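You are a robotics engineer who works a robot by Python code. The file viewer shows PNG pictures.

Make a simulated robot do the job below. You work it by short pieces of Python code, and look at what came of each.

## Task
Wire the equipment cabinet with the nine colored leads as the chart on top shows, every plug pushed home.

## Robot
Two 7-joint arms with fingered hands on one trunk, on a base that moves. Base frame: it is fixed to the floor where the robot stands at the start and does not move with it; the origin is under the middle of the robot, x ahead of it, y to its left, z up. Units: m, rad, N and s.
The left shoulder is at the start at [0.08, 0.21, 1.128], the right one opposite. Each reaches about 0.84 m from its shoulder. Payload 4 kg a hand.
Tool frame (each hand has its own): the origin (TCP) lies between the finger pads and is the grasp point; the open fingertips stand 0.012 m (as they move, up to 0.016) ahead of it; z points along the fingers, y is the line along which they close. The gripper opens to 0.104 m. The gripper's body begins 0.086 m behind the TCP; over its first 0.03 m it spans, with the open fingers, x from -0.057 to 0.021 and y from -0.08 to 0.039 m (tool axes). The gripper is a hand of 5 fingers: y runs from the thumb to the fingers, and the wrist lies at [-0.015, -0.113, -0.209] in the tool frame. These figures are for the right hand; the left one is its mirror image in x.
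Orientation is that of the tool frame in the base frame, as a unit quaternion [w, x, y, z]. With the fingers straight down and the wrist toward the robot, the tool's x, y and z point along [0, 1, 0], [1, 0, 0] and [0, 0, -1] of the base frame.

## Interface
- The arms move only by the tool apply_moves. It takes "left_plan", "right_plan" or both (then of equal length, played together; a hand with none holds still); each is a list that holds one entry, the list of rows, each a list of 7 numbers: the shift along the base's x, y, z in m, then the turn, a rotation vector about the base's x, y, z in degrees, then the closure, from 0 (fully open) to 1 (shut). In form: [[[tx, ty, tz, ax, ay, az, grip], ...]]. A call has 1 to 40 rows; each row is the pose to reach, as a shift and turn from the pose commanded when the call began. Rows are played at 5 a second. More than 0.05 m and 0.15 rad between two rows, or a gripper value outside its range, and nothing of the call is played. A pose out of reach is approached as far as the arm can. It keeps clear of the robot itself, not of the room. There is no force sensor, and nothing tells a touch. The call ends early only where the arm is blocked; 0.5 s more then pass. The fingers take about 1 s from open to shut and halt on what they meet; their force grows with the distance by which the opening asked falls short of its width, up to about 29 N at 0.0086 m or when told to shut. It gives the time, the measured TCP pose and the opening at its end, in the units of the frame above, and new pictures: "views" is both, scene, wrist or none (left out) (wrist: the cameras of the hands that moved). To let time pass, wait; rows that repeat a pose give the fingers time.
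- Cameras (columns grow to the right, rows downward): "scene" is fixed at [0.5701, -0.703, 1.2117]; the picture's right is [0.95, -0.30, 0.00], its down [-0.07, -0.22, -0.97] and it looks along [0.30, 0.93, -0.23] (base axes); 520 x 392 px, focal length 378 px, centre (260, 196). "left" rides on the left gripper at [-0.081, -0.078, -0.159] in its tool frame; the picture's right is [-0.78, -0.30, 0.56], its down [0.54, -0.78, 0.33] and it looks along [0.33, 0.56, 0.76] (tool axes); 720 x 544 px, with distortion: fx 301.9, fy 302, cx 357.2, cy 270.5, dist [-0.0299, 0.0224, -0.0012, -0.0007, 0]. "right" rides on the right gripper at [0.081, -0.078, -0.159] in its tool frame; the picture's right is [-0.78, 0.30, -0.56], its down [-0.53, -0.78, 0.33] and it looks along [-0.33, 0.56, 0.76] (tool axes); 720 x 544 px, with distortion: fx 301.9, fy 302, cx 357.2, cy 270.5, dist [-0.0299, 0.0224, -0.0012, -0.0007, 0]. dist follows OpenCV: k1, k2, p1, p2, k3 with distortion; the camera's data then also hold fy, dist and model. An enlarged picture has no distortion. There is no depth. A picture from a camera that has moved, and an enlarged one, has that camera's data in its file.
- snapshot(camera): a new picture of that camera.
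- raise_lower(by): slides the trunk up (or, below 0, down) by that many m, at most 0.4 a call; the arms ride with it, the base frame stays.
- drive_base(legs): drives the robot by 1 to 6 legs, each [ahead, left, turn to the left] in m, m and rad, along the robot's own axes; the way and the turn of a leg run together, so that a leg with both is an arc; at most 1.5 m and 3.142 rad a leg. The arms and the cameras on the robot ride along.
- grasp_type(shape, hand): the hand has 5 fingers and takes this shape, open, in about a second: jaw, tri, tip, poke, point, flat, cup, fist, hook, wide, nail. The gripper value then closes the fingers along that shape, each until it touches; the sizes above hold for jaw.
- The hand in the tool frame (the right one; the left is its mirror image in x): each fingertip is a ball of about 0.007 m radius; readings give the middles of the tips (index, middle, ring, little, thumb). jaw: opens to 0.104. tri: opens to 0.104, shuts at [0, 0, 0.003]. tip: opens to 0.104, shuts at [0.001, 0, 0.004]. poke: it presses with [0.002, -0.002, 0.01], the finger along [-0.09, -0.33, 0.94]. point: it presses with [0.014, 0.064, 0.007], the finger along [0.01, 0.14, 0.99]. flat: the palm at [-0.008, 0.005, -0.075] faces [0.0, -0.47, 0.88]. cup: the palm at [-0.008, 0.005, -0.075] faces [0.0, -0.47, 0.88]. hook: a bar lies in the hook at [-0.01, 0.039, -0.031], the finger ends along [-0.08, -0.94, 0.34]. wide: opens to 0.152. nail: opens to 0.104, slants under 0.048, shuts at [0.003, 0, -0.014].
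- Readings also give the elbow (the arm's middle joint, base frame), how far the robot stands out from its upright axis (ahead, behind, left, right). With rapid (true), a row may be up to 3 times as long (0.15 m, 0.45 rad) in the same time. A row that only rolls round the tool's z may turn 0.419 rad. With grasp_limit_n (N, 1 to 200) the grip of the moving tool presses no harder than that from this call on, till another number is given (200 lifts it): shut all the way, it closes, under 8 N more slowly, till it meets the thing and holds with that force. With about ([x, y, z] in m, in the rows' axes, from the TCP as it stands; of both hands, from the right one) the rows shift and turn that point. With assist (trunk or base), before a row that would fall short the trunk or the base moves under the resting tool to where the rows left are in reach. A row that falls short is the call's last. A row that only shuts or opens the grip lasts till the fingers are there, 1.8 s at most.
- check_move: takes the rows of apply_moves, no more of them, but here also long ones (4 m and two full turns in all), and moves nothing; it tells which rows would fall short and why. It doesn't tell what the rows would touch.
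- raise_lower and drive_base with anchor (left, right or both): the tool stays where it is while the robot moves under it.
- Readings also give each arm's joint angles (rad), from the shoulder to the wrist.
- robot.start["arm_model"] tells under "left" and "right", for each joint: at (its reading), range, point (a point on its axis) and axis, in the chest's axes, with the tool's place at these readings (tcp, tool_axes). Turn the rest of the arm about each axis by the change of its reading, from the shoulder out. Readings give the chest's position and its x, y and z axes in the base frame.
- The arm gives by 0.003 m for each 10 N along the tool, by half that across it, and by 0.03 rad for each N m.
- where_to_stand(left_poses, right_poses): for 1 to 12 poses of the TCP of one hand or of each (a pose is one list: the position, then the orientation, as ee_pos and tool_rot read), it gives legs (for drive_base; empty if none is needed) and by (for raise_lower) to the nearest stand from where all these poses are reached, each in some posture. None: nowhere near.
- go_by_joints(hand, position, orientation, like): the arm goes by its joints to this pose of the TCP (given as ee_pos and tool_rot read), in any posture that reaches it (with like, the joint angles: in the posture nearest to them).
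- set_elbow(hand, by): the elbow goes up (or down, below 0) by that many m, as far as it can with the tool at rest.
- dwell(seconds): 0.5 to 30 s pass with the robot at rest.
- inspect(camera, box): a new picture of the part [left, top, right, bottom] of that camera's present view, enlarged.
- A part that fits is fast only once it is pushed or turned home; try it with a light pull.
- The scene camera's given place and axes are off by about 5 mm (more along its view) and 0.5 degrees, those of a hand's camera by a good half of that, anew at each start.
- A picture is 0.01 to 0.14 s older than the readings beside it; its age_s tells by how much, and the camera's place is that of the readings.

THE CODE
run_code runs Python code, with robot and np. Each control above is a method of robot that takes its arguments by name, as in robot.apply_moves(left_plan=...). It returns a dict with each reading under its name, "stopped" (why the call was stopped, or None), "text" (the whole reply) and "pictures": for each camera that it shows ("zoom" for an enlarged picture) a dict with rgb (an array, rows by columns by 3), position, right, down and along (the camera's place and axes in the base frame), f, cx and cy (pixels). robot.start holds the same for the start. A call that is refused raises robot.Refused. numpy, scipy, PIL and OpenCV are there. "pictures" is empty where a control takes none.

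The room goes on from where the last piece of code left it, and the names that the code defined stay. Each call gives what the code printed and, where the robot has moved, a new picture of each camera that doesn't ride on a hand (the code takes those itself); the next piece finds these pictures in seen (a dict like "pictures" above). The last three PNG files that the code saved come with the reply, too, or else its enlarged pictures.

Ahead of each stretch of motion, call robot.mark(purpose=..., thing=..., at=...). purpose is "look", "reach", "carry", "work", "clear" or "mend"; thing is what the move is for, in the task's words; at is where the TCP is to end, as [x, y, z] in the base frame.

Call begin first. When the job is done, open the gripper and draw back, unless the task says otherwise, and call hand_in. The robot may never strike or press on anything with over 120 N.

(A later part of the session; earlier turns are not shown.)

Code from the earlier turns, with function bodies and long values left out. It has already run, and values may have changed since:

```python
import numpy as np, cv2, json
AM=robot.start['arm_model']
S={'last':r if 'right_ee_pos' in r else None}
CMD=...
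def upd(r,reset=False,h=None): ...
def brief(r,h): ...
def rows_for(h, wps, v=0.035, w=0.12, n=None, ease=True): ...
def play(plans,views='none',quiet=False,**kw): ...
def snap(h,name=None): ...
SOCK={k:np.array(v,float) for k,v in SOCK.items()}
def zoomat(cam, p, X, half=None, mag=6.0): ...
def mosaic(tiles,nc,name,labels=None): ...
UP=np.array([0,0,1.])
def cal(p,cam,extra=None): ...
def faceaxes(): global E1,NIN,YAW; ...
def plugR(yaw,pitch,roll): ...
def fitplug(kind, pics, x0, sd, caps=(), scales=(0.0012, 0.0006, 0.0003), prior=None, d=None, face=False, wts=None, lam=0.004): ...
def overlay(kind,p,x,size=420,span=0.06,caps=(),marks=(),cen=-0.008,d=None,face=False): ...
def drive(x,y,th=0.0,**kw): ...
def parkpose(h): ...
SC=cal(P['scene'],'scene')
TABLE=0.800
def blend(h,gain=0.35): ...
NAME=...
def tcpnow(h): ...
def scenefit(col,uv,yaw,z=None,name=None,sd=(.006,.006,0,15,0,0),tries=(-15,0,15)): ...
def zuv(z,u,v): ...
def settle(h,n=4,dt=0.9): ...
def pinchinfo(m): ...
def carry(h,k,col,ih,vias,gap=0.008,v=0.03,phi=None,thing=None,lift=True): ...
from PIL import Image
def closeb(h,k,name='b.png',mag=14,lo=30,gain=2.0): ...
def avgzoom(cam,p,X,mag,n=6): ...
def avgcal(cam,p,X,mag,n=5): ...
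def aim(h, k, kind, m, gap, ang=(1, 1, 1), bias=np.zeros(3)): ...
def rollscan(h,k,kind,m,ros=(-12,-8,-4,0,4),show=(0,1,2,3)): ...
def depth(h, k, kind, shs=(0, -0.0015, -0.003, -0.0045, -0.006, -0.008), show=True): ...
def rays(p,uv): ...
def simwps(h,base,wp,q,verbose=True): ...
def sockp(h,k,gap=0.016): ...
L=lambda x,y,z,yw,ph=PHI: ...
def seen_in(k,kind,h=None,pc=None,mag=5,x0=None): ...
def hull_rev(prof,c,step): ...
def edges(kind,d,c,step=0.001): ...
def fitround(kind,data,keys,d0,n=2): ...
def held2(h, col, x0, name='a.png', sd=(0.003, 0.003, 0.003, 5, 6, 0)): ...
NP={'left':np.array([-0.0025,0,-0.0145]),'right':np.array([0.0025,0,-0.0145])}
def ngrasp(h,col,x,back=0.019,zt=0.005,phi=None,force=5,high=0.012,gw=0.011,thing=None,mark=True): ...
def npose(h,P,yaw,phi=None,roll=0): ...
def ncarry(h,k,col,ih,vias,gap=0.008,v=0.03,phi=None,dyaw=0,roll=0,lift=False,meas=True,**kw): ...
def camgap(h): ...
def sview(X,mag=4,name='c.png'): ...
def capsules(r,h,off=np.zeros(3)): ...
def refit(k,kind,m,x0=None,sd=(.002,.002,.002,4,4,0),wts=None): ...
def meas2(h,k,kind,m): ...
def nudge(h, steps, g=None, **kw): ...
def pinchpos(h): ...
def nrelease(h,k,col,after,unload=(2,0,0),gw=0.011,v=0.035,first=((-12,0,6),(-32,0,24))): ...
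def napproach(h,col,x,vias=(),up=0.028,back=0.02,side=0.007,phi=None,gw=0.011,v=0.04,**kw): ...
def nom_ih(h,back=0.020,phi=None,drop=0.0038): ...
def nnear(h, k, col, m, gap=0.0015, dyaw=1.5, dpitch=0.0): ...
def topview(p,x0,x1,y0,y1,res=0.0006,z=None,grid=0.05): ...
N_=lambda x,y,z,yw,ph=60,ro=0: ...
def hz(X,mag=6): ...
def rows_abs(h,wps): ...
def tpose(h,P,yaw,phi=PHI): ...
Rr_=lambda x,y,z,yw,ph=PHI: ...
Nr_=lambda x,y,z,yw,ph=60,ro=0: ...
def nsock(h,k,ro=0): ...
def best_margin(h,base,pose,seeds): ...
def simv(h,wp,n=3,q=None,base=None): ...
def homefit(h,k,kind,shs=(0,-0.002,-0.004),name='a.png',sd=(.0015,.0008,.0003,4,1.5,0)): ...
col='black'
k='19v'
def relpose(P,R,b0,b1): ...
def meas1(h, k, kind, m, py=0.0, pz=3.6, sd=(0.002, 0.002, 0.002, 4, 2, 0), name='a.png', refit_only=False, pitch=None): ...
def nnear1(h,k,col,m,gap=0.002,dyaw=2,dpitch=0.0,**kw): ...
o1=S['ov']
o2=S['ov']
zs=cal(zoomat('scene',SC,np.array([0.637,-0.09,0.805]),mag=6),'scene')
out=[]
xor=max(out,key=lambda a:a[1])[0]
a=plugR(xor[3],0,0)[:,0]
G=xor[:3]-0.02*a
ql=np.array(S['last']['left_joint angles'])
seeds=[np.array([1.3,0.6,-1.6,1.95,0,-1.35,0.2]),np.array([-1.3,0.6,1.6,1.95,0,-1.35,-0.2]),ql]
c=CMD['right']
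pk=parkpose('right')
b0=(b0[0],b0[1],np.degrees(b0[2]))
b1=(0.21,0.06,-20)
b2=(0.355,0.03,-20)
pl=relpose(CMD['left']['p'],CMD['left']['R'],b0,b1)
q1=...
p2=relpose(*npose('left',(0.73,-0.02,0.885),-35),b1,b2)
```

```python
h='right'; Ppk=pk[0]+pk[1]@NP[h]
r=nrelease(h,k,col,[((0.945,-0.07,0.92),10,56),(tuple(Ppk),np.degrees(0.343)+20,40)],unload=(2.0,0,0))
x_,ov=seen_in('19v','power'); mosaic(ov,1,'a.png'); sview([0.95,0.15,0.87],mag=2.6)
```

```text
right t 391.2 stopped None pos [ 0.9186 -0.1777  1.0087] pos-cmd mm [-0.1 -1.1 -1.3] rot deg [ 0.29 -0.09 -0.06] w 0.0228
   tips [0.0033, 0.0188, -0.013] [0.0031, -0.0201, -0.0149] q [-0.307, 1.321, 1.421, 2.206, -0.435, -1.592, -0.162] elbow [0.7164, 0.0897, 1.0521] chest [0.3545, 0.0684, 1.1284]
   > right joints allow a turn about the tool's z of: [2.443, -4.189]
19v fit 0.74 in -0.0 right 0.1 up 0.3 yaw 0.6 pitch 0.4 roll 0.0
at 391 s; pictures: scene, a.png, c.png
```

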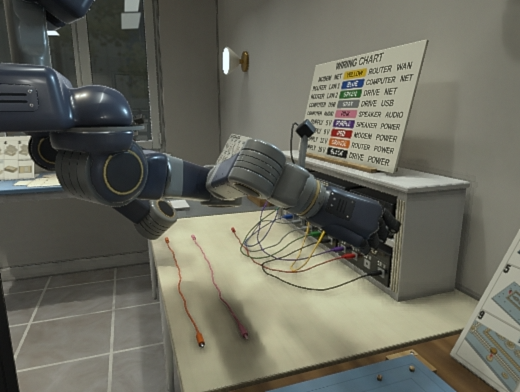

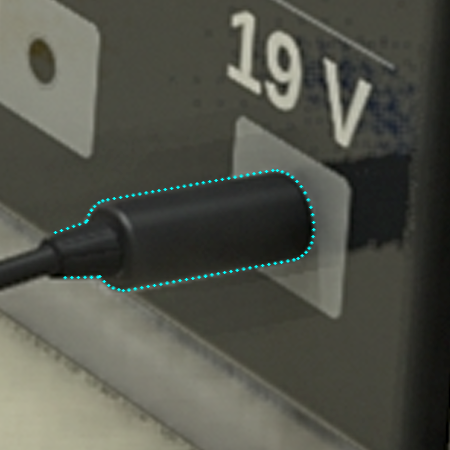

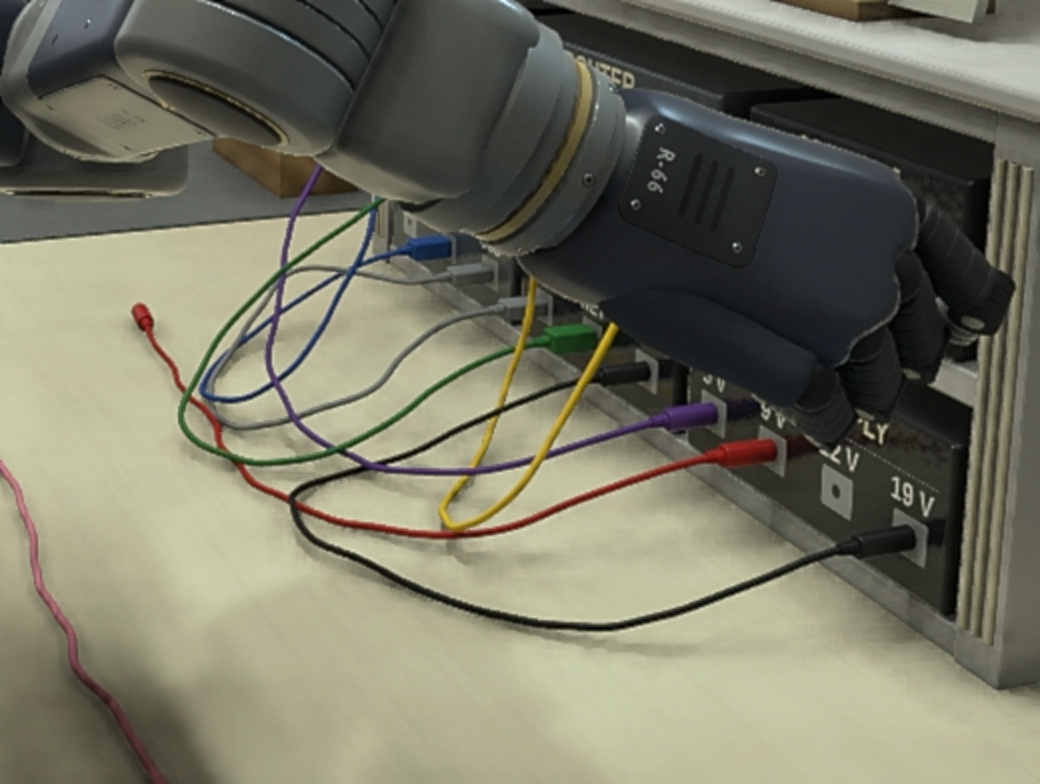

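```python
h='left'; col='orange'; kind='power'; k='12v'
robot.mark(purpose='reach',thing='orange lead plug',at=[float(v) for v in npose(h,[G[0],G[1],TABLE+0.005],xor[3])[0]])
r=drive(0.21,0.06,np.radians(-20))
r=robot.grasp_type(shape='nail',hand='left'); upd(r); CMD[h]['g']=0; brief(r,h)
x=napproach(h,col,xor,vias=[((0.71,0.06,0.935),-64,54),((0.648,-0.065,0.865),-84)]); print(x-xor)
```

```text
base [0.2079, 0.0567, -0.334] None
left t 394.2 stopped None pos [0.7701 0.3098 1.0098] pos-cmd mm [ 0.3 -0.4 -3.4] rot deg [-0.1   0.03 -0.05] w 0.0972
   tips [-0.0004, 0.0583, 0.0016] [0.0002, -0.0591, 0.0022] q [-0.14, 0.867, 1.084, 2.21, -0.147, -1.742, 0.295] elbow [0.5421, 0.1158, 0.9277] chest [0.2104, 0.0584, 1.1273]
left t 397.5 stopped None pos [ 0.6308 -0.0933  0.811 ] pos-cmd mm [ 0.1 -1.1 -2.6] rot deg [0.   0.04 0.18] w 0.0233
   tips [-0.0021, 0.0196, -0.0136] [-0.0021, -0.0197, -0.0159] q [-1.328, 0.127, 0.784, 1.965, -0.321, -1.274, 1.037] elbow [0.3369, 0.2097, 0.8286] chest [0.2105, 0.0597, 1.1279]
   > left joints allow a turn about the tool's z of: [4.538, -3.316]
orange lying [  0.6399  -0.1057   0.8054 -87.5506  -0.4858   0.    ] fit 1.22 moved [1.6 1.1 0. ]
[ 0.0016  0.0011 -0.     -0.0423 -0.4858  0.    ]
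at 397 s; pictures: scene, a.png
```

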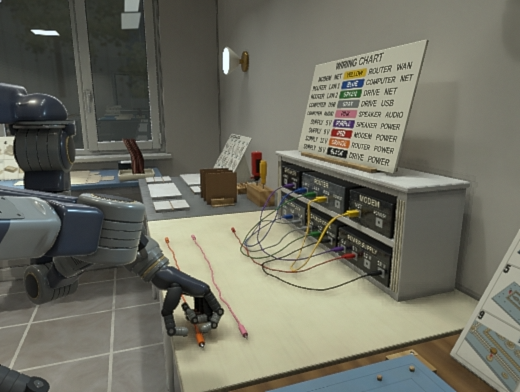

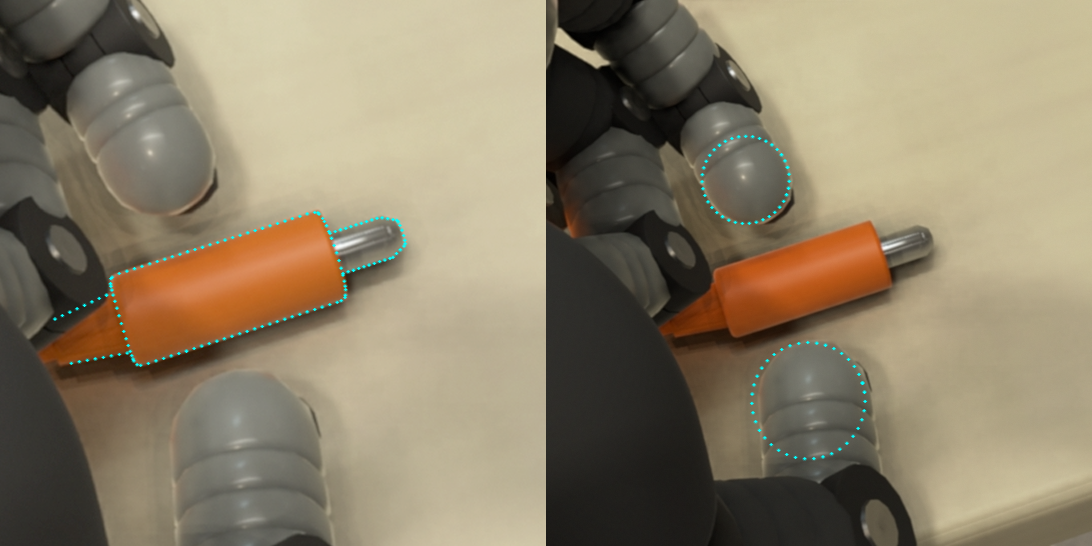

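```python
blend(h,0.5); r=ngrasp(h,col,x,back=0.021,high=0.011)
p,_=settle(h); z=zoomat(h,cal(p,h),np.array(S['last'][h+'_ee_pos'])+CMD[h]['R']@NP[h],mag=4); Image.fromarray(z['rgb']).save('a.png'); sview([0.64,-0.09,0.82],mag=4)
```

```text
left t 399.6 stopped None pos [ 0.6409 -0.0895  0.7941] pos-cmd mm [1.6 0.3 3.5] rot deg [-0.17 -0.18  0.03] w 0.0135
   tips [-0.0033, 0.0119, -0.0141] [-0.003, -0.0149, -0.015] q [-1.304, 0.098, 0.794, 1.92, -0.288, -1.201, 1.037] elbow [0.3348, 0.2153, 0.8293] chest [0.2087, 0.058, 1.1275]
   > left joints allow a turn about the tool's z of: [4.363, -3.316]
at 400 s; pictures: scene, a.png, c.png
```

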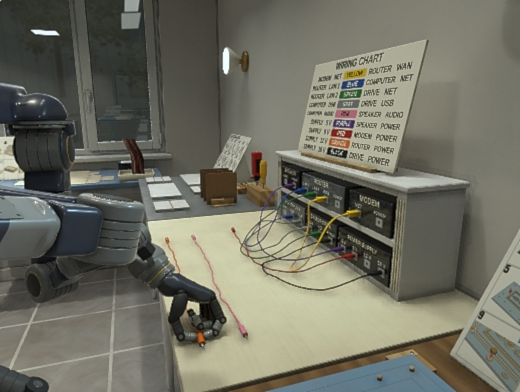

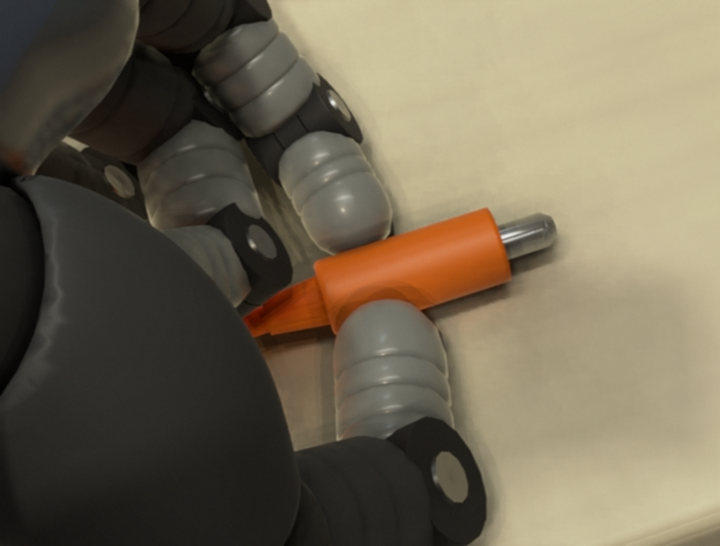

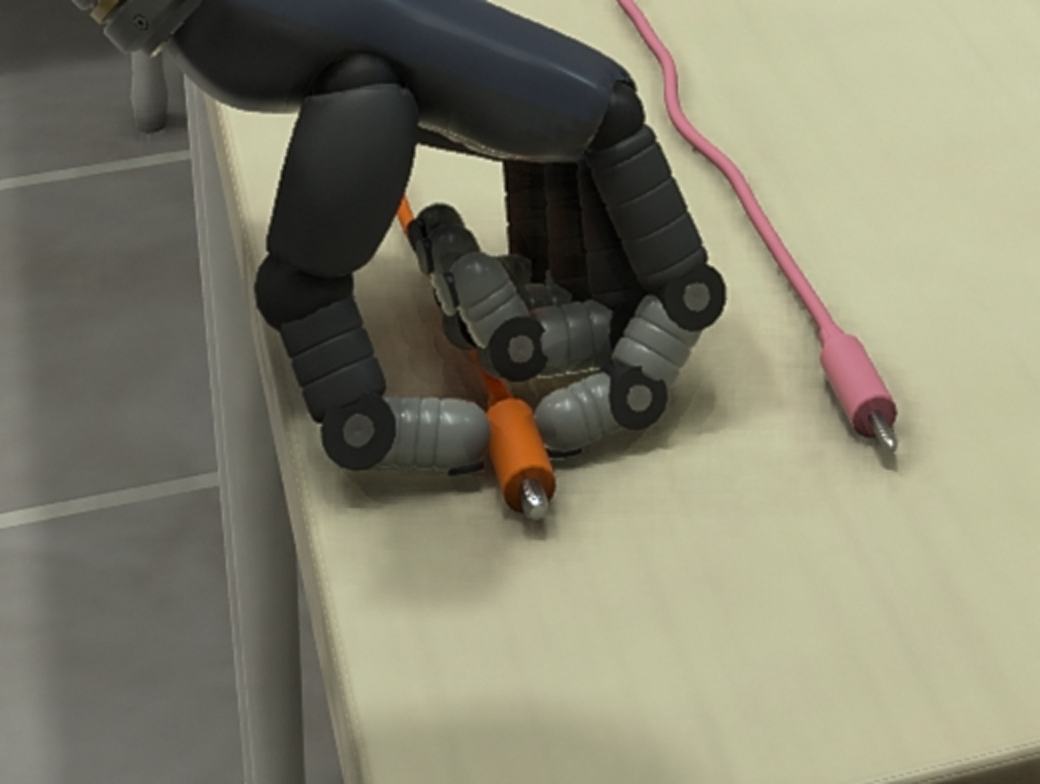

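```python
def nlift(h,col,k,vias,v=0.03):
    c=CMD[h]; wps=[npose(h,*a)+(1,) for a in vias]
    c0=c['p']; c['p']=c0+UP*0.009; rows=[[0,0,0.004,0,0,0,1.],[0,0,0.009,0,0,0,1.]]+[r_[:2]+[r_[2]+0.009]+r_[3:] for r_ in rows_for(h,wps,v=v)]; c['p']=c0
    rr=robot.check_move(**{h+'_plan':[rows]})
    if 'every row is in reach' not in rr['text']: print(rr['text']); return None
    robot.mark(purpose='carry',thing='%s lead plug to %s'%(col,NAME[k]),at=[float(v) for v in SOCK[k]-NIN*0.035])
    return play({h:rows},grasp_limit_n=20)
IH=nom_ih(h,0.0205)
r=nlift(h,col,k,[((0.66,-0.072,0.86),-74),((0.735,0.015,0.89),-30)])
if r and 0.003<r['left_grip_width']<0.011:
    r=drive(0.355,0.035,-0.334); blend(h); brief(r,h)
p,_=settle(h); z=zoomat(h,cal(p,h),np.array(S['last'][h+'_ee_pos'])+CMD[h]['R']@NP[h],mag=4); mosaic([z['rgb'][:544],p['rgb']],2,'a.png')
```

```text
left t 402.6 stopped None pos [0.7421 0.0134 0.8754] pos-cmd mm [ 2.7  0.9 -0.8] rot deg [ 0.11 -0.03  0.03] w 0.006
   tips [-0.0044, 0.0093, -0.0139] [-0.0034, -0.0125, -0.0147] q [-1.147, 0.623, 0.85, 1.759, -1.138, -1.548, 1.482] elbow [0.3523, 0.0678, 0.877] chest [0.2106, 0.0592, 1.1287]
   > left joints allow a turn about the tool's z of: [5.934, -2.443]
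base [0.3552, 0.0367, -0.331] None
left t 404.7 stopped None pos [ 0.8881 -0.008   0.8762] pos-cmd mm [0. 0. 0.] rot deg [0. 0. 0.] w 0.006
   tips [-0.0044, 0.0093, -0.0139] [-0.0034, -0.0125, -0.0147] q [-1.143, 0.627, 0.848, 1.754, -1.14, -1.55, 1.478] elbow [0.5013, 0.0451, 0.8778] chest [0.3569, 0.0366, 1.1274]
at 405 s; pictures: scene, a.png
```

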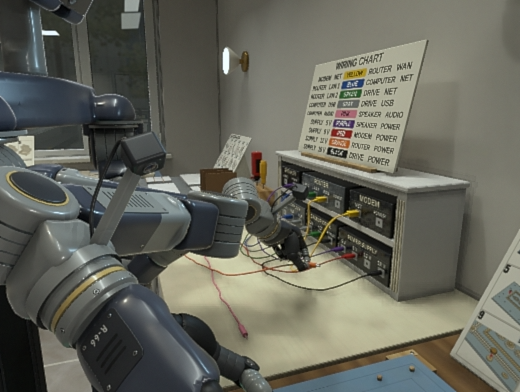

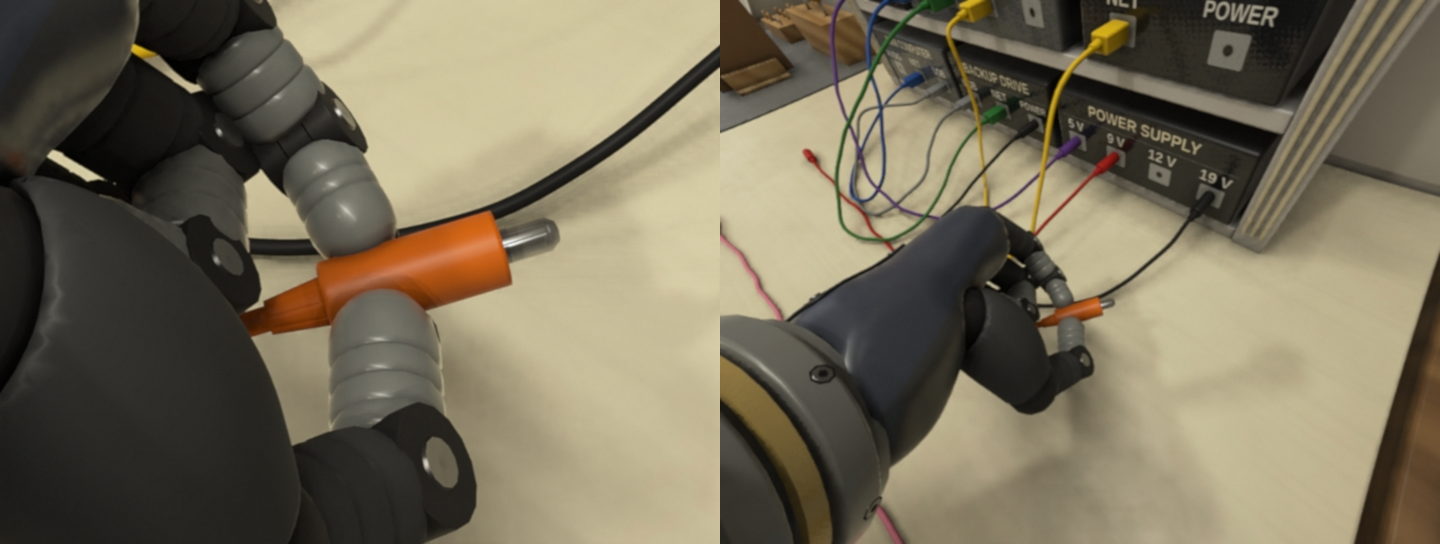

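```python
c=CMD[h]; simv(h,[(c['p'],c['R']),npose(h,(0.965,0.04,0.868),-4,59,-8),npose(h,SOCK[k]-NIN*0.04,YAW,59,-8)],n=3)
m=ncarry(h,k,col,IH,[((0.965,0.04,0.87),-4,59,-8)],gap=0.009,phi=59,roll=-8)
```

```text
[0.915 0.007 0.869] err 0.0000 margin 0.62 [-1.17  0.83  1.11  1.65 -1.32 -1.38  1.54] elbow [ 0.494 -0.007  0.918] rel [0.15 0.  ]
[0.943 0.022 0.862] err 0.0000 margin 0.70 [-1.09  0.96  1.21  1.53 -1.44 -1.3   1.65] elbow [ 0.515 -0.034  0.952] rel [ 0.17 -0.02]
[0.97  0.038 0.854] err 0.0000 margin 0.71 [-0.97  1.05  1.25  1.39 -1.52 -1.29  1.79] elbow [ 0.548 -0.044  0.973] rel [ 0.21 -0.01]
[0.992 0.04  0.846] err 0.0000 margin 0.72 [-0.88  1.06  1.23  1.28 -1.55 -1.29  1.86] elbow [ 0.57  -0.041  0.977] rel [ 0.23 -0.  ]
[1.014 0.042 0.838] err 0.0000 margin 0.71 [-0.79  1.08  1.19  1.15 -1.56 -1.3   1.94] elbow [ 0.594 -0.034  0.979] rel [0.25 0.01]
[1.036 0.043 0.83 ] err 0.0000 margin 0.70 [-0.69  1.09  1.14  1.01 -1.56 -1.31  2.03] elbow [ 0.618 -0.024  0.982] rel [0.27 0.03]
left t 406.6 stopped None pos [1.036  0.0442 0.832 ] pos-cmd mm [-0.6  0.2 -1.2] rot deg [ 0.02 -0.26 -0.26] w 0.0048
   tips [-0.0048, 0.0093, -0.0129] [-0.0034, -0.0125, -0.0147] q [-0.611, 0.977, 0.85, 1.03, -1.325, -1.443, 2.042] elbow [0.6274, 0.0034, 0.9489] chest [0.3576, 0.0362, 1.1281]
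   > left joints allow a turn about the tool's z of: [5.236, -1.396]
reg 0.85 shift [-0.  -0.8 -0.3] fit 2.06 tip-socket mm: in -8.4 right 3.1 up 0.4 | shoulder in -17.7 | yaw -3.1 pitch 3.3 roll -7.9 | vs expected [ 1.8 -1.9  0.1]
  pinch in plug axes [-20.4  -0.1   4.9]
  camera centre 46.7 mm from the face, y -0.014 z 1.020
at 407 s; pictures: scene, a.png
```

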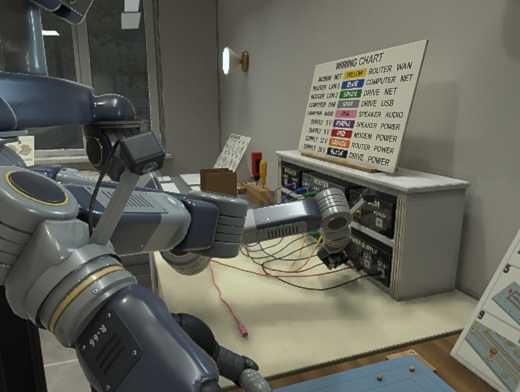

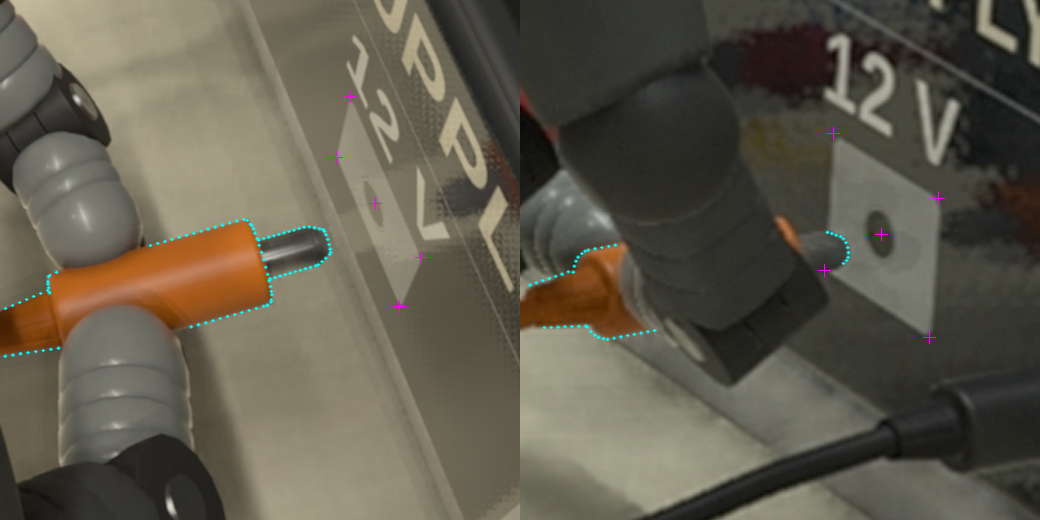

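```python
m=nnear(h,k,col,m,gap=0.002,dpitch=0,dyaw=1.5)
```

```text
near dT mm [ 6.3  1.7 -0.4] turn [0.  0.  3.7]
left t 407.7 stopped None pos [1.0436 0.047  0.8315] pos-cmd mm [ 0.8  1.2 -0.9] rot deg [ 0.13 -0.02 -0.14] w 0.0051
   tips [-0.0043, 0.0077, -0.0141] [-0.0034, -0.0125, -0.0147] q [-0.571, 1.016, 0.838, 0.942, -1.36, -1.473, 2.128] elbow [0.6434, 0.0067, 0.9593] chest [0.3577, 0.0362, 1.1281]
   > left joints allow a turn about the tool's z of: [5.411, -1.222]
reg 0.72 shift [0.2 0.5 0.2] fit 2.08 tip-socket mm: in -2.2 right -0.0 up 0.1 | shoulder in -11.5 | yaw 1.2 pitch 2.7 roll -7.9 | vs expected [-0.2 -0.3  1.1]
  pinch in plug axes [-20.7  -0.5   4.1]
  camera centre 35.5 mm from the face, y -0.013 z 1.019
at 408 s; pictures: scene, a.png, b.png
```

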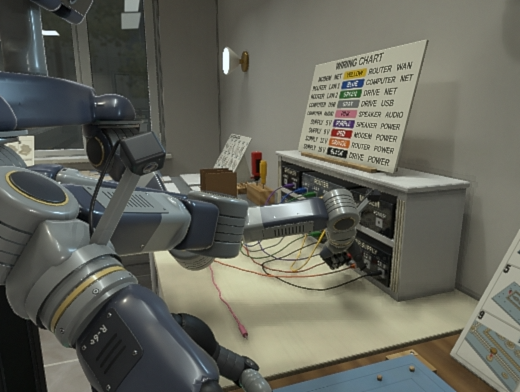

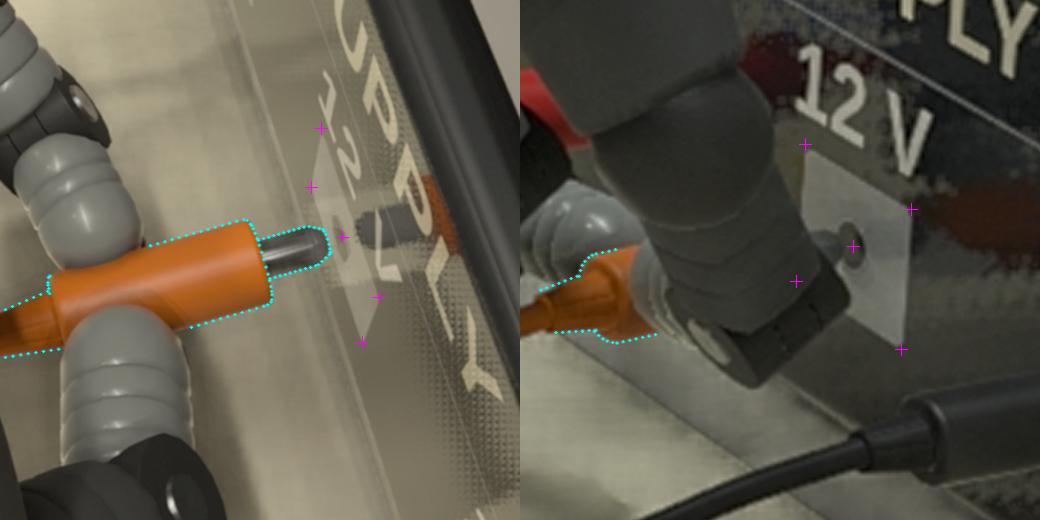

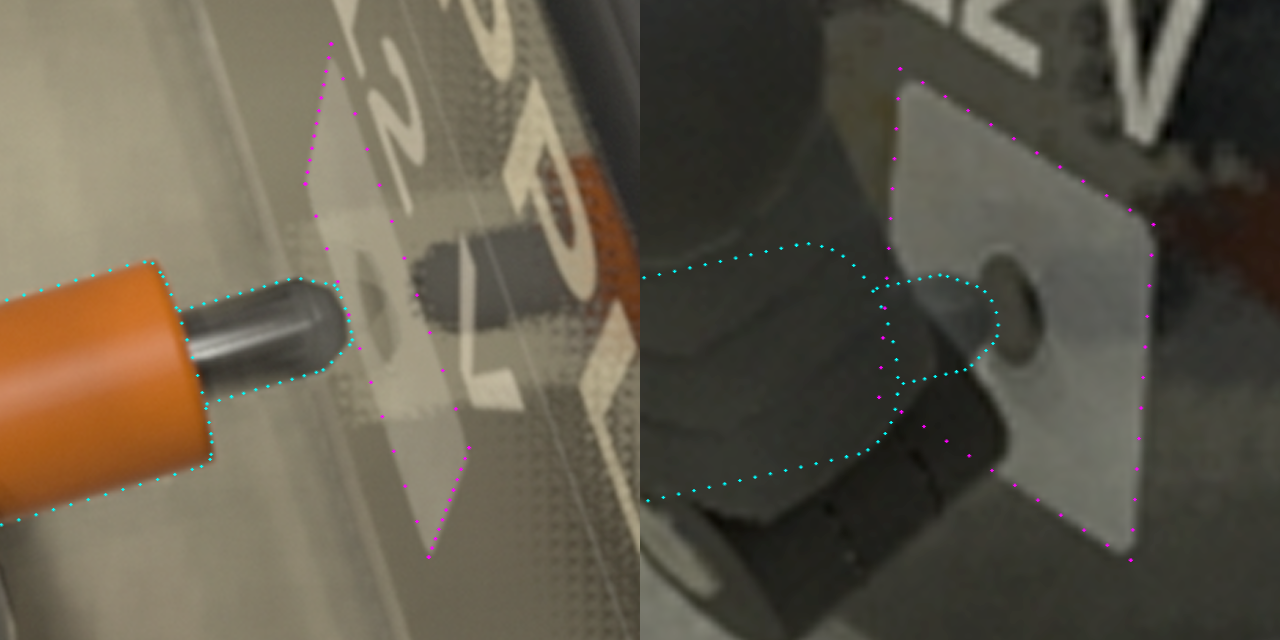

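```python
r=nudge(h,[(1.5,0,0),(3,0,0),(4.6,0.3,0.1),(6.4,0.7,0.3)])
m=meas2(h,k,kind,m)
```

```text
left t 409.0 stopped None pos [1.0478 0.0461 0.8323] pos-cmd mm [-1.4  0.7 -0.4] rot deg [ 0.22 -0.11  0.01] w 0.0047
   tips [-0.0037, 0.0098, -0.0127] [-0.0016, -0.0115, -0.0144] q [-0.55, 1.033, 0.831, 0.906, -1.363, -1.468, 2.142] elbow [0.6461, 0.0083, 0.9615] chest [0.3567, 0.0365, 1.1275]
   > left joints allow a turn about the tool's z of: [5.236, -1.047]
reg 0.62 shift [0.2 0.  0. ] fit 2.13 tip-socket mm: in 2.5 right 0.9 up 2.2 | shoulder in -6.8 | yaw 0.1 pitch 4.3 roll -7.9 | vs expected [-0.9 -0.2  0.4]
  pinch in plug axes [-20.5   0.6   2.8]
  camera centre 30.2 mm from the face, y -0.013 z 1.020
at 409 s; pictures: scene, a.png, b.png
```

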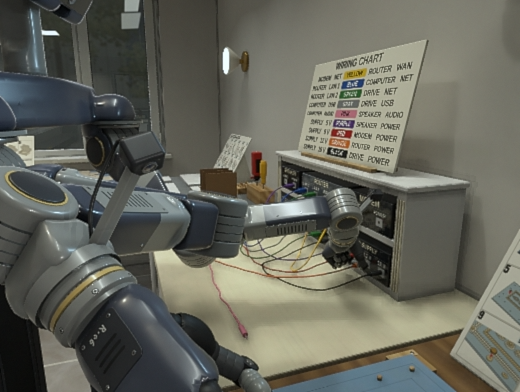

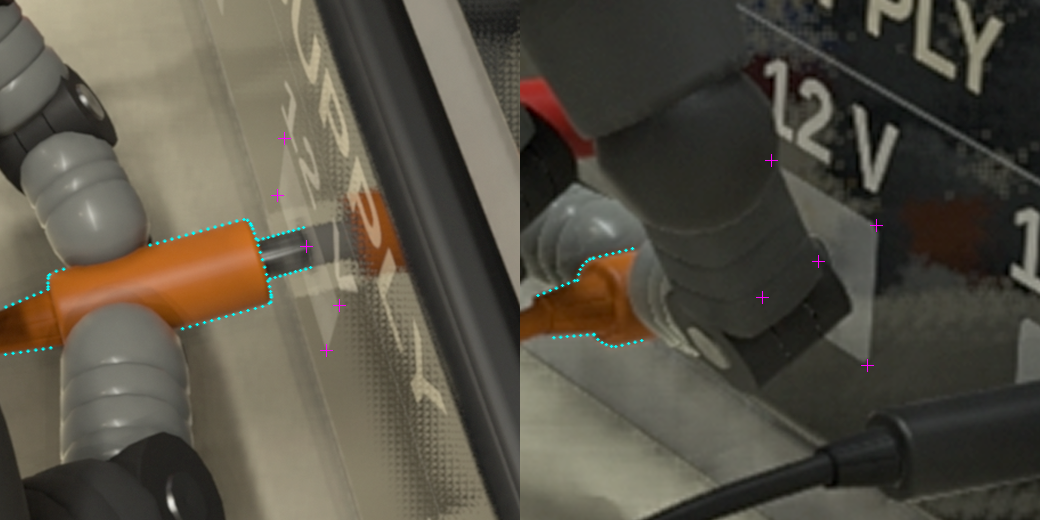

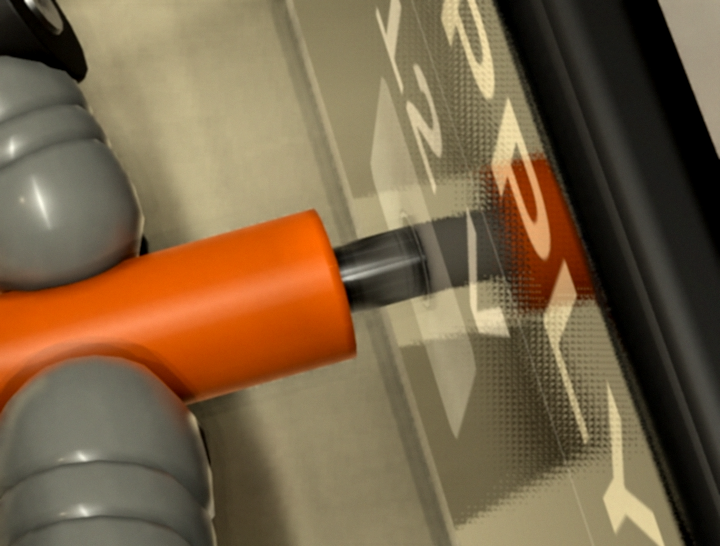

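```python
r=nudge(h,[(1.5,0.4,0.8,0.6),(4,1.0,1.5,1.2),(6.5,1.6,2.0,1.8),(9,2.2,2.3,2.3),(11.5,2.7,2.5,2.7),(14,3.1,2.6,3.0)])
closeb(h,k,mag=8,lo=20,gain=1.6); sview(SOCK[k]-NIN*0.02,mag=6)
```

```text
left t 410.5 stopped None pos [1.0587 0.0449 0.8344] pos-cmd mm [-5.3  2.  -1.2] rot deg [0.1  0.35 0.16] w 0.005
   tips [-0.0032, 0.0097, -0.0132] [0.0, -0.011, -0.0155] q [-0.539, 1.044, 0.84, 0.871, -1.395, -1.424, 2.189] elbow [0.6496, 0.0095, 0.9653] chest [0.3571, 0.0376, 1.1269]
   > left joints allow a turn about the tool's z of: [5.411, -1.047]
at 411 s; pictures: scene, b.png, c.png
```

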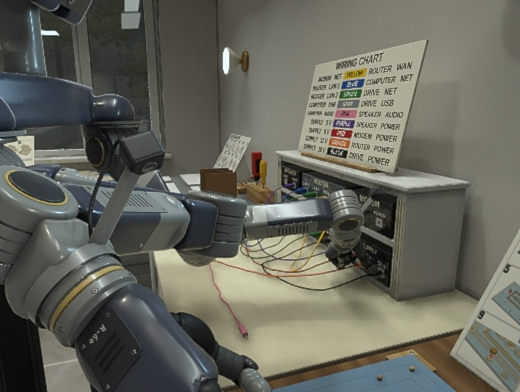

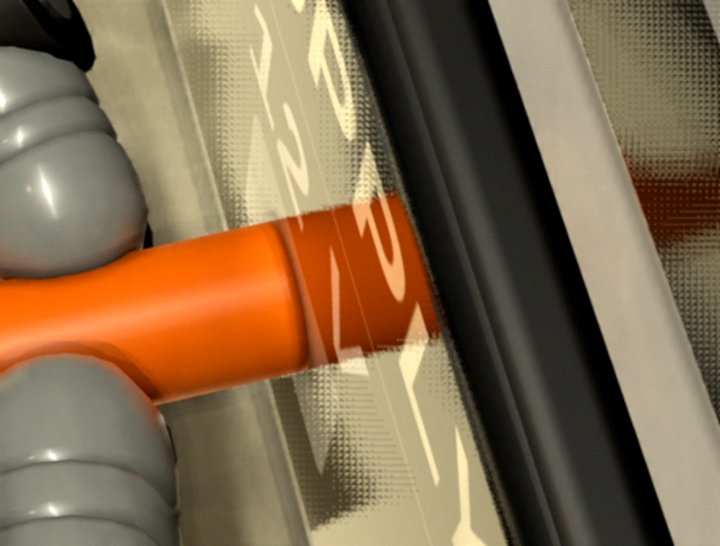

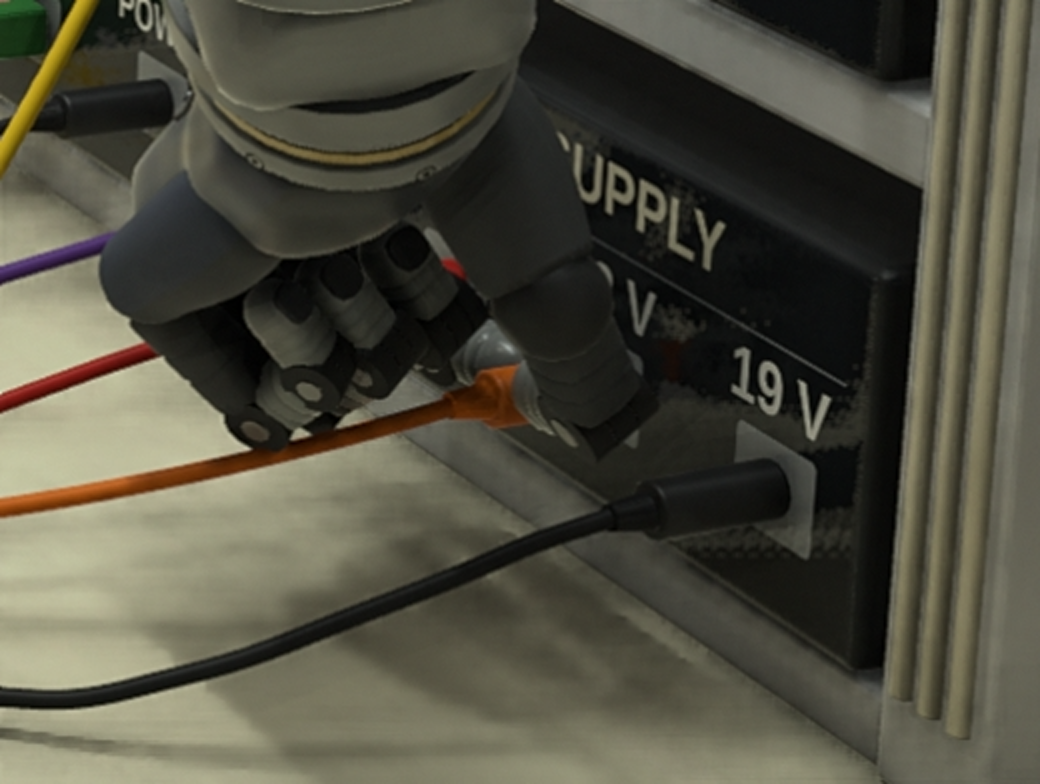

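```python
r=nudge(h,[(-3,-1.5,-0.3),(-6,-3.0,-0.6),(-8.8,-4.4,-0.9)])
closeb(h,k,mag=8,lo=20,gain=1.6)
```

```text
left t 411.6 stopped None pos [1.0558 0.0464 0.8349] pos-cmd mm [ 0.8 -0.5  0.2] rot deg [ 0.19  0.01 -0.04] w 0.0036
   tips [-0.0048, 0.009, -0.0128] [-0.0015, -0.0117, -0.0153] q [-0.56, 1.023, 0.843, 0.92, -1.384, -1.422, 2.168] elbow [0.6446, 0.0086, 0.9603] chest [0.3583, 0.0369, 1.1272]
   > left joints allow a turn about the tool's z of: [5.411, -1.222]
at 412 s; pictures: scene, b.png
```

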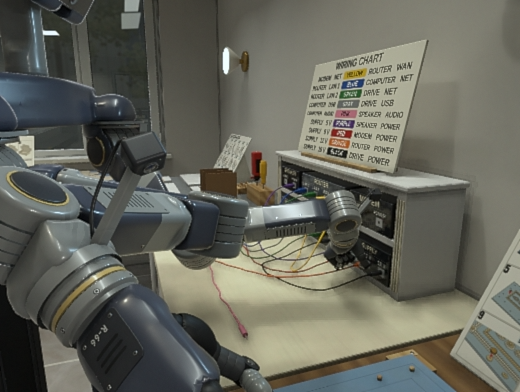

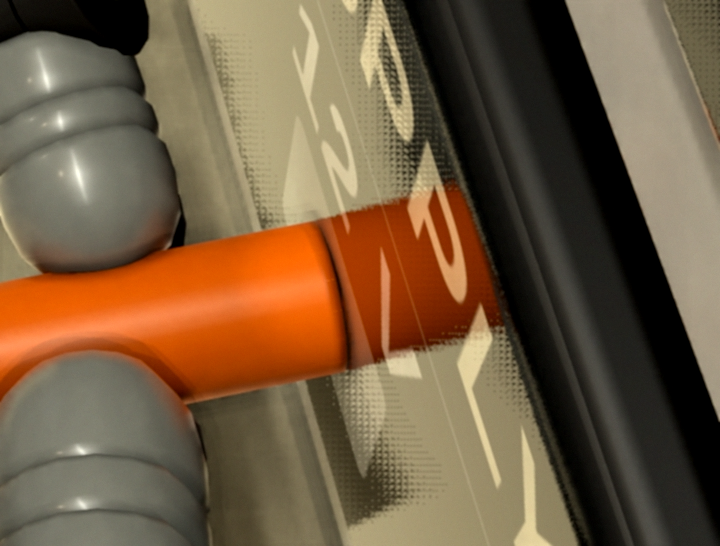

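```python
c=CMD[h]; pk=parkpose(h); Ppk=pk[0]+pk[1]@NP[h]; hd=np.degrees(S['last']['robot x, y, heading'][2])
simv(h,[(c['p'],c['R']),(c['p']-NIN*0.032+UP*0.024,c['R']),npose(h,(0.91,0.04,0.935),-10,56),npose(h,(0.885,0.17,1.0),-28,46),pk],n=2)
r=nrelease(h,k,col,[((0.91,0.04,0.935),-10,56),((0.885,0.17,1.0),-28,46),(tuple(Ppk),hd-20,40)],unload=(2.0,0,0),gw=0.010)
x_,ov=seen_in('12v','power'); mosaic(ov,1,'a.png'); p=snap('left'); Image.fromarray(p['rgb']).save('b.png')
```

```text
[1.039 0.046 0.847] err 0.0000 margin 0.63 [-0.66  1.06  1.03  1.01 -1.52 -1.38  2.11] elbow [ 0.622 -0.017  0.974] rel [0.27 0.04]
[1.023 0.046 0.859] err 0.0000 margin 0.64 [-0.74  1.09  1.11  1.1  -1.58 -1.36  2.07] elbow [ 0.606 -0.031  0.982] rel [0.26 0.02]
[0.969 0.042 0.89 ] err 0.0000 margin 0.67 [-0.98  1.06  1.17  1.41 -1.61 -1.34  1.83] elbow [ 0.545 -0.045  0.974] rel [ 0.21 -0.02]
[0.916 0.039 0.922] err 0.0000 margin 0.66 [-1.19  1.03  1.19  1.66 -1.63 -1.35  1.63] elbow [ 0.49  -0.045  0.966] rel [ 0.15 -0.03]
[0.904 0.103 0.955] err 0.0000 margin 0.55 [-1.22  0.98  1.25  2.02 -1.36 -1.21  1.21] elbow [ 0.483 -0.038  0.957] rel [ 0.15 -0.03]
[0.892 0.166 0.988] err 0.0000 margin 0.28 [-1.07  1.07  1.32  2.29 -0.95 -1.18  0.62] elbow [ 0.521 -0.052  0.979] rel [ 0.19 -0.03]
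[0.905 0.226 0.999] err 0.0000 margin 0.26 [-0.72  1.24  1.41  2.3  -0.62 -1.32  0.11] elbow [ 0.621 -0.047  1.028] rel [0.28 0.01]
[0.918 0.286 1.01 ] err 0.0000 margin 0.36 [-0.33  1.45  1.49  2.2  -0.5  -1.53 -0.28] elbow [0.719 0.009 1.091] rel [0.35 0.09]
left t 415.3 stopped None pos [0.9164 0.2864 1.0099] pos-cmd mm [-1.5 -0.  -0.1] rot deg [ 0.17 -0.2  -0.15] w 0.0216
   tips [-0.003, 0.0183, -0.0148] [-0.0023, -0.0183, -0.0154] q [-0.168, 0.874, 1.105, 2.217, -0.161, -1.731, 0.284] elbow [0.6851, 0.0855, 0.9299] chest [0.3577, 0.0381, 1.1284]
   > left joints allow a turn about the tool's z of: [4.189, -2.443]
12v fit 1.13 in -0.5 right -0.0 up 0.0 yaw -0.2 pitch 1.4 roll 0.0
at 415 s; pictures: scene, a.png, b.png
```

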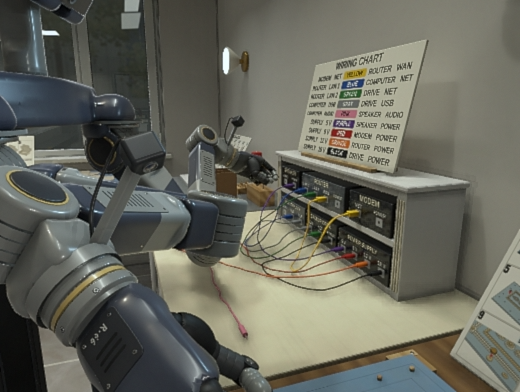

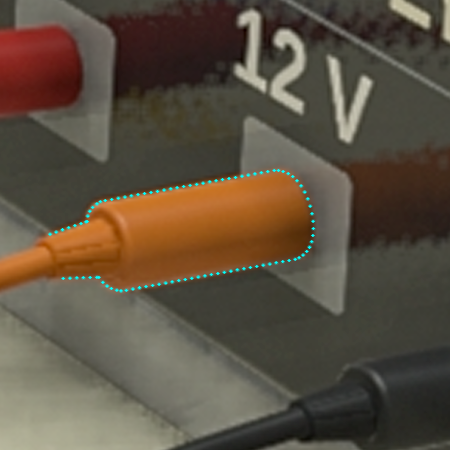

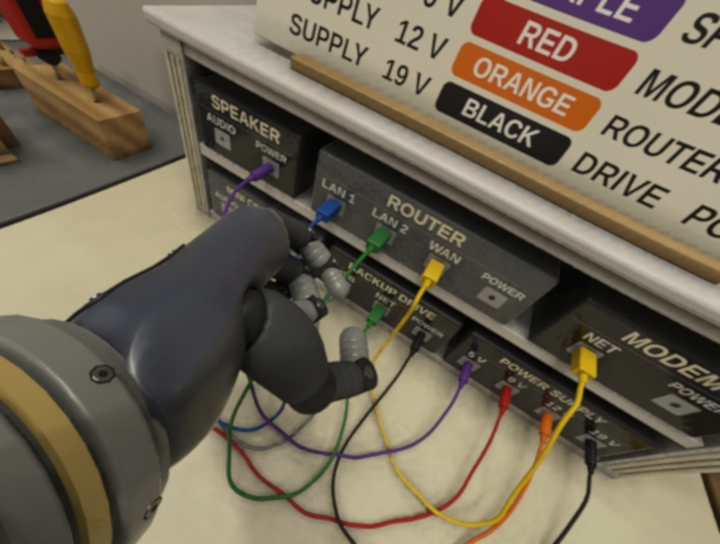

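```python
Image.fromarray(snap('right')['rgb']).save('a.png')
h='right'; a=plugR(xrl2[3],0,0)[:,0]; G=xrl2[:3]-0.02*a; c=CMD[h]
b0=S['last']['robot x, y, heading']; b0=(b0[0],b0[1],np.degrees(b0[2]))
for b1 in((0.35,0.31,22),(0.33,0.30,18),(0.35,0.27,20)):
    pl=relpose(c['p'],c['R'],b0,b1); print('--',b1,pl[0])
    wp=[pl,npose(h,(0.82,0.33,0.98),62,52),npose(h,(0.83,0.51,0.88),82),npose(h,G,xrl2[3]),npose(h,(0.80,0.50,0.86),76),npose(h,(0.75,0.36,0.88),45),npose(h,(0.84,0.08,0.93),14),npose(h,(0.98,0.01,0.965),3),npose(h,SOCK['mo_power']-NIN*0.012,YAW,64)]
    q,W,E=simwps(h,b1,wp,np.array(S['last']['right_joint angles'])); print(W,E)
```

```text
-- (0.35, 0.31, 22) [0.924  0.085  1.0076]
[0.823 0.336 0.967] err 0.0000 margin 0.22 [-1.44  1.23  1.46  2.35 -0.85 -1.18  0.22] elbow [0.41  0.411 1.027] rel [0.09 0.07]
[0.831 0.515 0.866] err 0.0000 margin 0.62 [-1.25  0.59  0.92  1.78 -0.59 -1.3   0.82] elbow [0.476 0.3   0.873] rel [ 0.11 -0.06]
[0.841 0.52  0.792] err 0.0000 margin 0.85 [-0.9   0.34  0.49  1.64 -0.37 -1.15  1.02] elbow [0.516 0.225 0.839] rel [ 0.12 -0.14]
[0.801 0.505 0.846] err 0.0000 margin 0.56 [-0.97  0.35  0.37  1.83 -0.56 -1.44  1.25] elbow [0.513 0.227 0.839] rel [ 0.12 -0.14]
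[0.754 0.364 0.866] err 0.0000 margin 0.11 [-1.16  0.14  0.38  2.15 -0.9  -1.9   1.65] elbow [0.495 0.167 0.828] rel [ 0.08 -0.19]
[0.845 0.081 0.916] err 0.0000 margin 0.25 [-0.88  0.78  1.42  2.32 -0.95 -1.36  0.71] elbow [0.545 0.349 0.913] rel [ 0.2  -0.04]
[0.985 0.01  0.951] err 0.0000 margin 0.84 [-0.35  1.21  1.26  1.73 -1.29 -1.11  0.82] elbow [0.695 0.344 1.017] rel [ 0.33 -0.1 ]
[1.064 0.012 0.945] err 0.0000 margin 0.84 [-0.15  1.24  1.12  1.32 -1.4  -1.17  1.06] elbow [0.735 0.301 1.024] rel [ 0.35 -0.15]
0.09158120122160907 1.5311604293553517e-15
-- (0.33, 0.3, 18) [0.8869 0.0355 1.0076]
[0.823 0.336 0.967] err 0.0000 margin 0.35 [-1.42  1.18  1.4   2.21 -0.86 -1.19  0.3 ] elbow [0.406 0.393 1.012] rel [0.1  0.06]
[0.831 0.515 0.866] err 0.0000 margin 0.70 [-1.16  0.66  0.81  1.64 -0.58 -1.26  0.83] elbow [0.471 0.297 0.883] rel [ 0.13 -0.05]
[0.841 0.52  0.792] err 0.0000 margin 0.90 [-0.91  0.45  0.5   1.5  -0.38 -1.1   0.97] elbow [0.5   0.235 0.851] rel [ 0.14 -0.11]
[0.801 0.505 0.846] err 0.0000 margin 0.63 [-0.98  0.45  0.38  1.69 -0.55 -1.38  1.2 ] elbow [0.493 0.234 0.85 ] rel [ 0.13 -0.11]
[0.754 0.364 0.866] err 0.0000 margin 0.21 [-1.24  0.25  0.5   2.04 -0.91 -1.8   1.58] elbow [0.461 0.182 0.833] rel [ 0.09 -0.15]
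[0.845 0.081 0.916] err 0.0000 margin 0.37 [-0.95  0.91  1.4   2.2  -1.07 -1.25  0.76] elbow [0.522 0.352 0.941] rel [ 0.2  -0.01]
[0.985 0.01  0.951] err 0.0000 margin 0.89 [-0.41  1.21  1.21  1.6  -1.35 -1.12  0.96] elbow [0.666 0.321 1.017] rel [ 0.33 -0.08]
[1.064 0.012 0.945] err 0.0000 margin 0.81 [-0.17  1.26  1.06  1.15 -1.43 -1.19  1.19] elbow [0.711 0.271 1.028] rel [ 0.35 -0.15]
0.20417295717573936 2.650014411353577e-15
-- (0.35, 0.27, 20) [0.9158 0.0251 1.0076]
[0.823 0.336 0.967] err 0.0000 margin 0.34 [-1.52  1.09  1.34  2.22 -0.94 -1.21  0.5 ] elbow [0.399 0.344 0.985] rel [0.07 0.05]
[0.831 0.515 0.866] err 0.0000 margin 0.70 [-1.12  0.62  0.66  1.61 -0.6  -1.3   0.98] elbow [0.5   0.26  0.875] rel [ 0.14 -0.06]
[0.841 0.52  0.792] err 0.0000 margin 0.88 [-0.91  0.45  0.42  1.48 -0.44 -1.13  1.09] elbow [0.523 0.211 0.851] rel [ 0.14 -0.11]
[0.801 0.505 0.846] err 0.0000 margin 0.60 [-1.02  0.47  0.35  1.66 -0.62 -1.41  1.29] elbow [0.513 0.216 0.852] rel [ 0.13 -0.11]
[0.754 0.364 0.866] err 0.0000 margin 0.16 [-1.33  0.3   0.51  2.   -0.98 -1.84  1.64] elbow [0.478 0.168 0.836] rel [ 0.09 -0.14]
[0.845 0.081 0.916] err 0.0000 margin 0.30 [-1.1   0.88  1.44  2.27 -1.15 -1.27  0.86] elbow [0.504 0.329 0.936] rel [0.16 0.  ]
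[0.985 0.01  0.951] err 0.0000 margin 0.86 [-0.5   1.2   1.24  1.71 -1.39 -1.13  0.96] elbow [0.665 0.319 1.015] rel [ 0.31 -0.06]
[1.064 0.012 0.945] err 0.0000 margin 0.81 [-0.27  1.25  1.11  1.29 -1.46 -1.2   1.17] elbow [0.715 0.275 1.024] rel [ 0.34 -0.12]
0.1399894195443161 1.3941751792494519e-15
at 415 s; pictures: a.png
```

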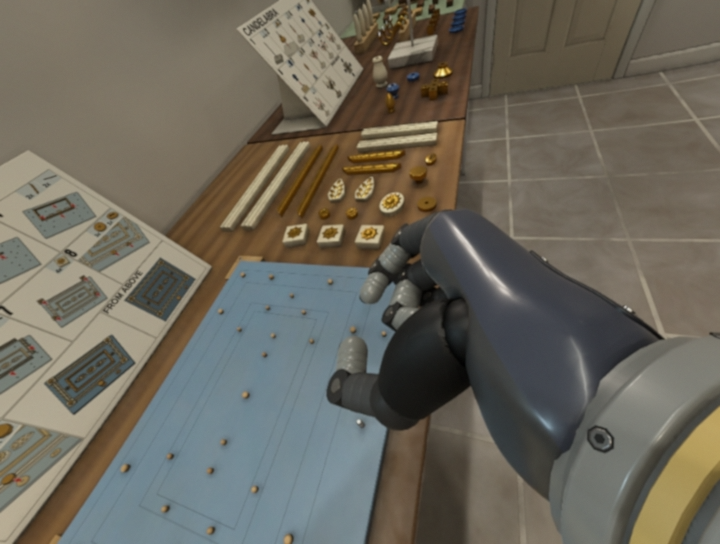

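```python
b1=(0.285,0.28,18); pl=relpose(c['p'],c['R'],b0,b1)
wp=[pl,npose(h,(0.81,0.33,0.98),62,52),npose(h,(0.83,0.51,0.88),82),npose(h,G,xrl2[3]),npose(h,(0.80,0.50,0.86),76),npose(h,(0.76,0.36,0.88),45),npose(h,(0.84,0.08,0.93),14),npose(h,(0.98,0.01,0.965),3),npose(h,SOCK['mo_power']-NIN*0.012,YAW,64),npose(h,SOCK['rt_power']-NIN*0.012,YAW,64,6)]
q,W,E=simwps(h,b1,wp,np.array(S['last']['right_joint angles'])); print(W,E)
col='red'; k='mo_power'; kind='power'
robot.mark(purpose='reach',thing='red lead plug',at=[float(v) for v in npose(h,[G[0],G[1],TABLE+0.005],xrl2[3])[0]])
r=drive(0.285,0.28,np.radians(18)); brief(r,h)
z=cal(zoomat('scene',SC,np.array([0.78,0.35,0.8]),mag=2.3),'scene')
Image.fromarray(topview(z,0.56,1.08,-0.05,0.66,res=0.0007)).save('b.png'); sview([0.78,0.4,0.82],mag=3)
```

```text
[0.813 0.336 0.967] err 0.0000 margin 0.50 [-1.31  1.17  1.35  2.07 -0.86 -1.17  0.37] elbow [0.39  0.376 1.008] rel [0.13 0.06]
[0.831 0.515 0.866] err 0.0000 margin 0.76 [-1.11  0.84  0.93  1.44 -0.66 -1.13  0.72] elbow [0.441 0.318 0.919] rel [ 0.16 -0.01]
[0.841 0.52  0.792] err 0.0000 margin 0.94 [-0.92  0.64  0.69  1.3  -0.45 -1.    0.82] elbow [0.467 0.266 0.879] rel [ 0.17 -0.07]
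[0.801 0.505 0.846] err 0.0000 margin 0.75 [-0.99  0.6   0.55  1.52 -0.6  -1.26  1.09] elbow [0.455 0.256 0.871] rel [ 0.15 -0.08]
[0.764 0.364 0.866] err 0.0000 margin 0.41 [-1.26  0.45  0.74  1.88 -0.95 -1.59  1.44] elbow [0.41  0.219 0.851] rel [ 0.1 -0.1]
[0.845 0.081 0.916] err 0.0000 margin 0.55 [-0.88  0.99  1.35  2.02 -1.17 -1.19  0.85] elbow [0.497 0.341 0.96 ] rel [ 0.22 -0.01]
[0.985 0.01  0.951] err 0.0000 margin 0.87 [-0.34  1.22  1.14  1.39 -1.4  -1.14  1.12] elbow [0.635 0.287 1.019] rel [ 0.34 -0.1 ]
[1.064 0.012 0.945] err 0.0000 margin 0.78 [-0.07  1.3   0.95  0.87 -1.44 -1.23  1.38] elbow [0.684 0.225 1.038] rel [ 0.36 -0.18]
[1.056 0.198 0.945] err 0.0000 margin 0.60 [-0.3   1.38  0.95  0.69 -1.52 -1.41  1.74] elbow [0.653 0.286 1.06 ] rel [ 0.35 -0.11]
0.28355559372378325 1.4824623863489086e-15
base [0.2858, 0.2885, 0.309] None
right t 417.9 stopped None pos [0.8418 0.0167 1.0084] pos-cmd mm [0. 0. 0.] rot deg [0. 0. 0.] w 0.0228
   tips [0.0033, 0.0188, -0.013] [0.0031, -0.0201, -0.0149] q [-0.305, 1.321, 1.422, 2.206, -0.433, -1.592, -0.164] elbow [0.6549, 0.2887, 1.0521] chest [0.2875, 0.2853, 1.1286]
at 418 s; pictures: scene, b.png, c.png
```

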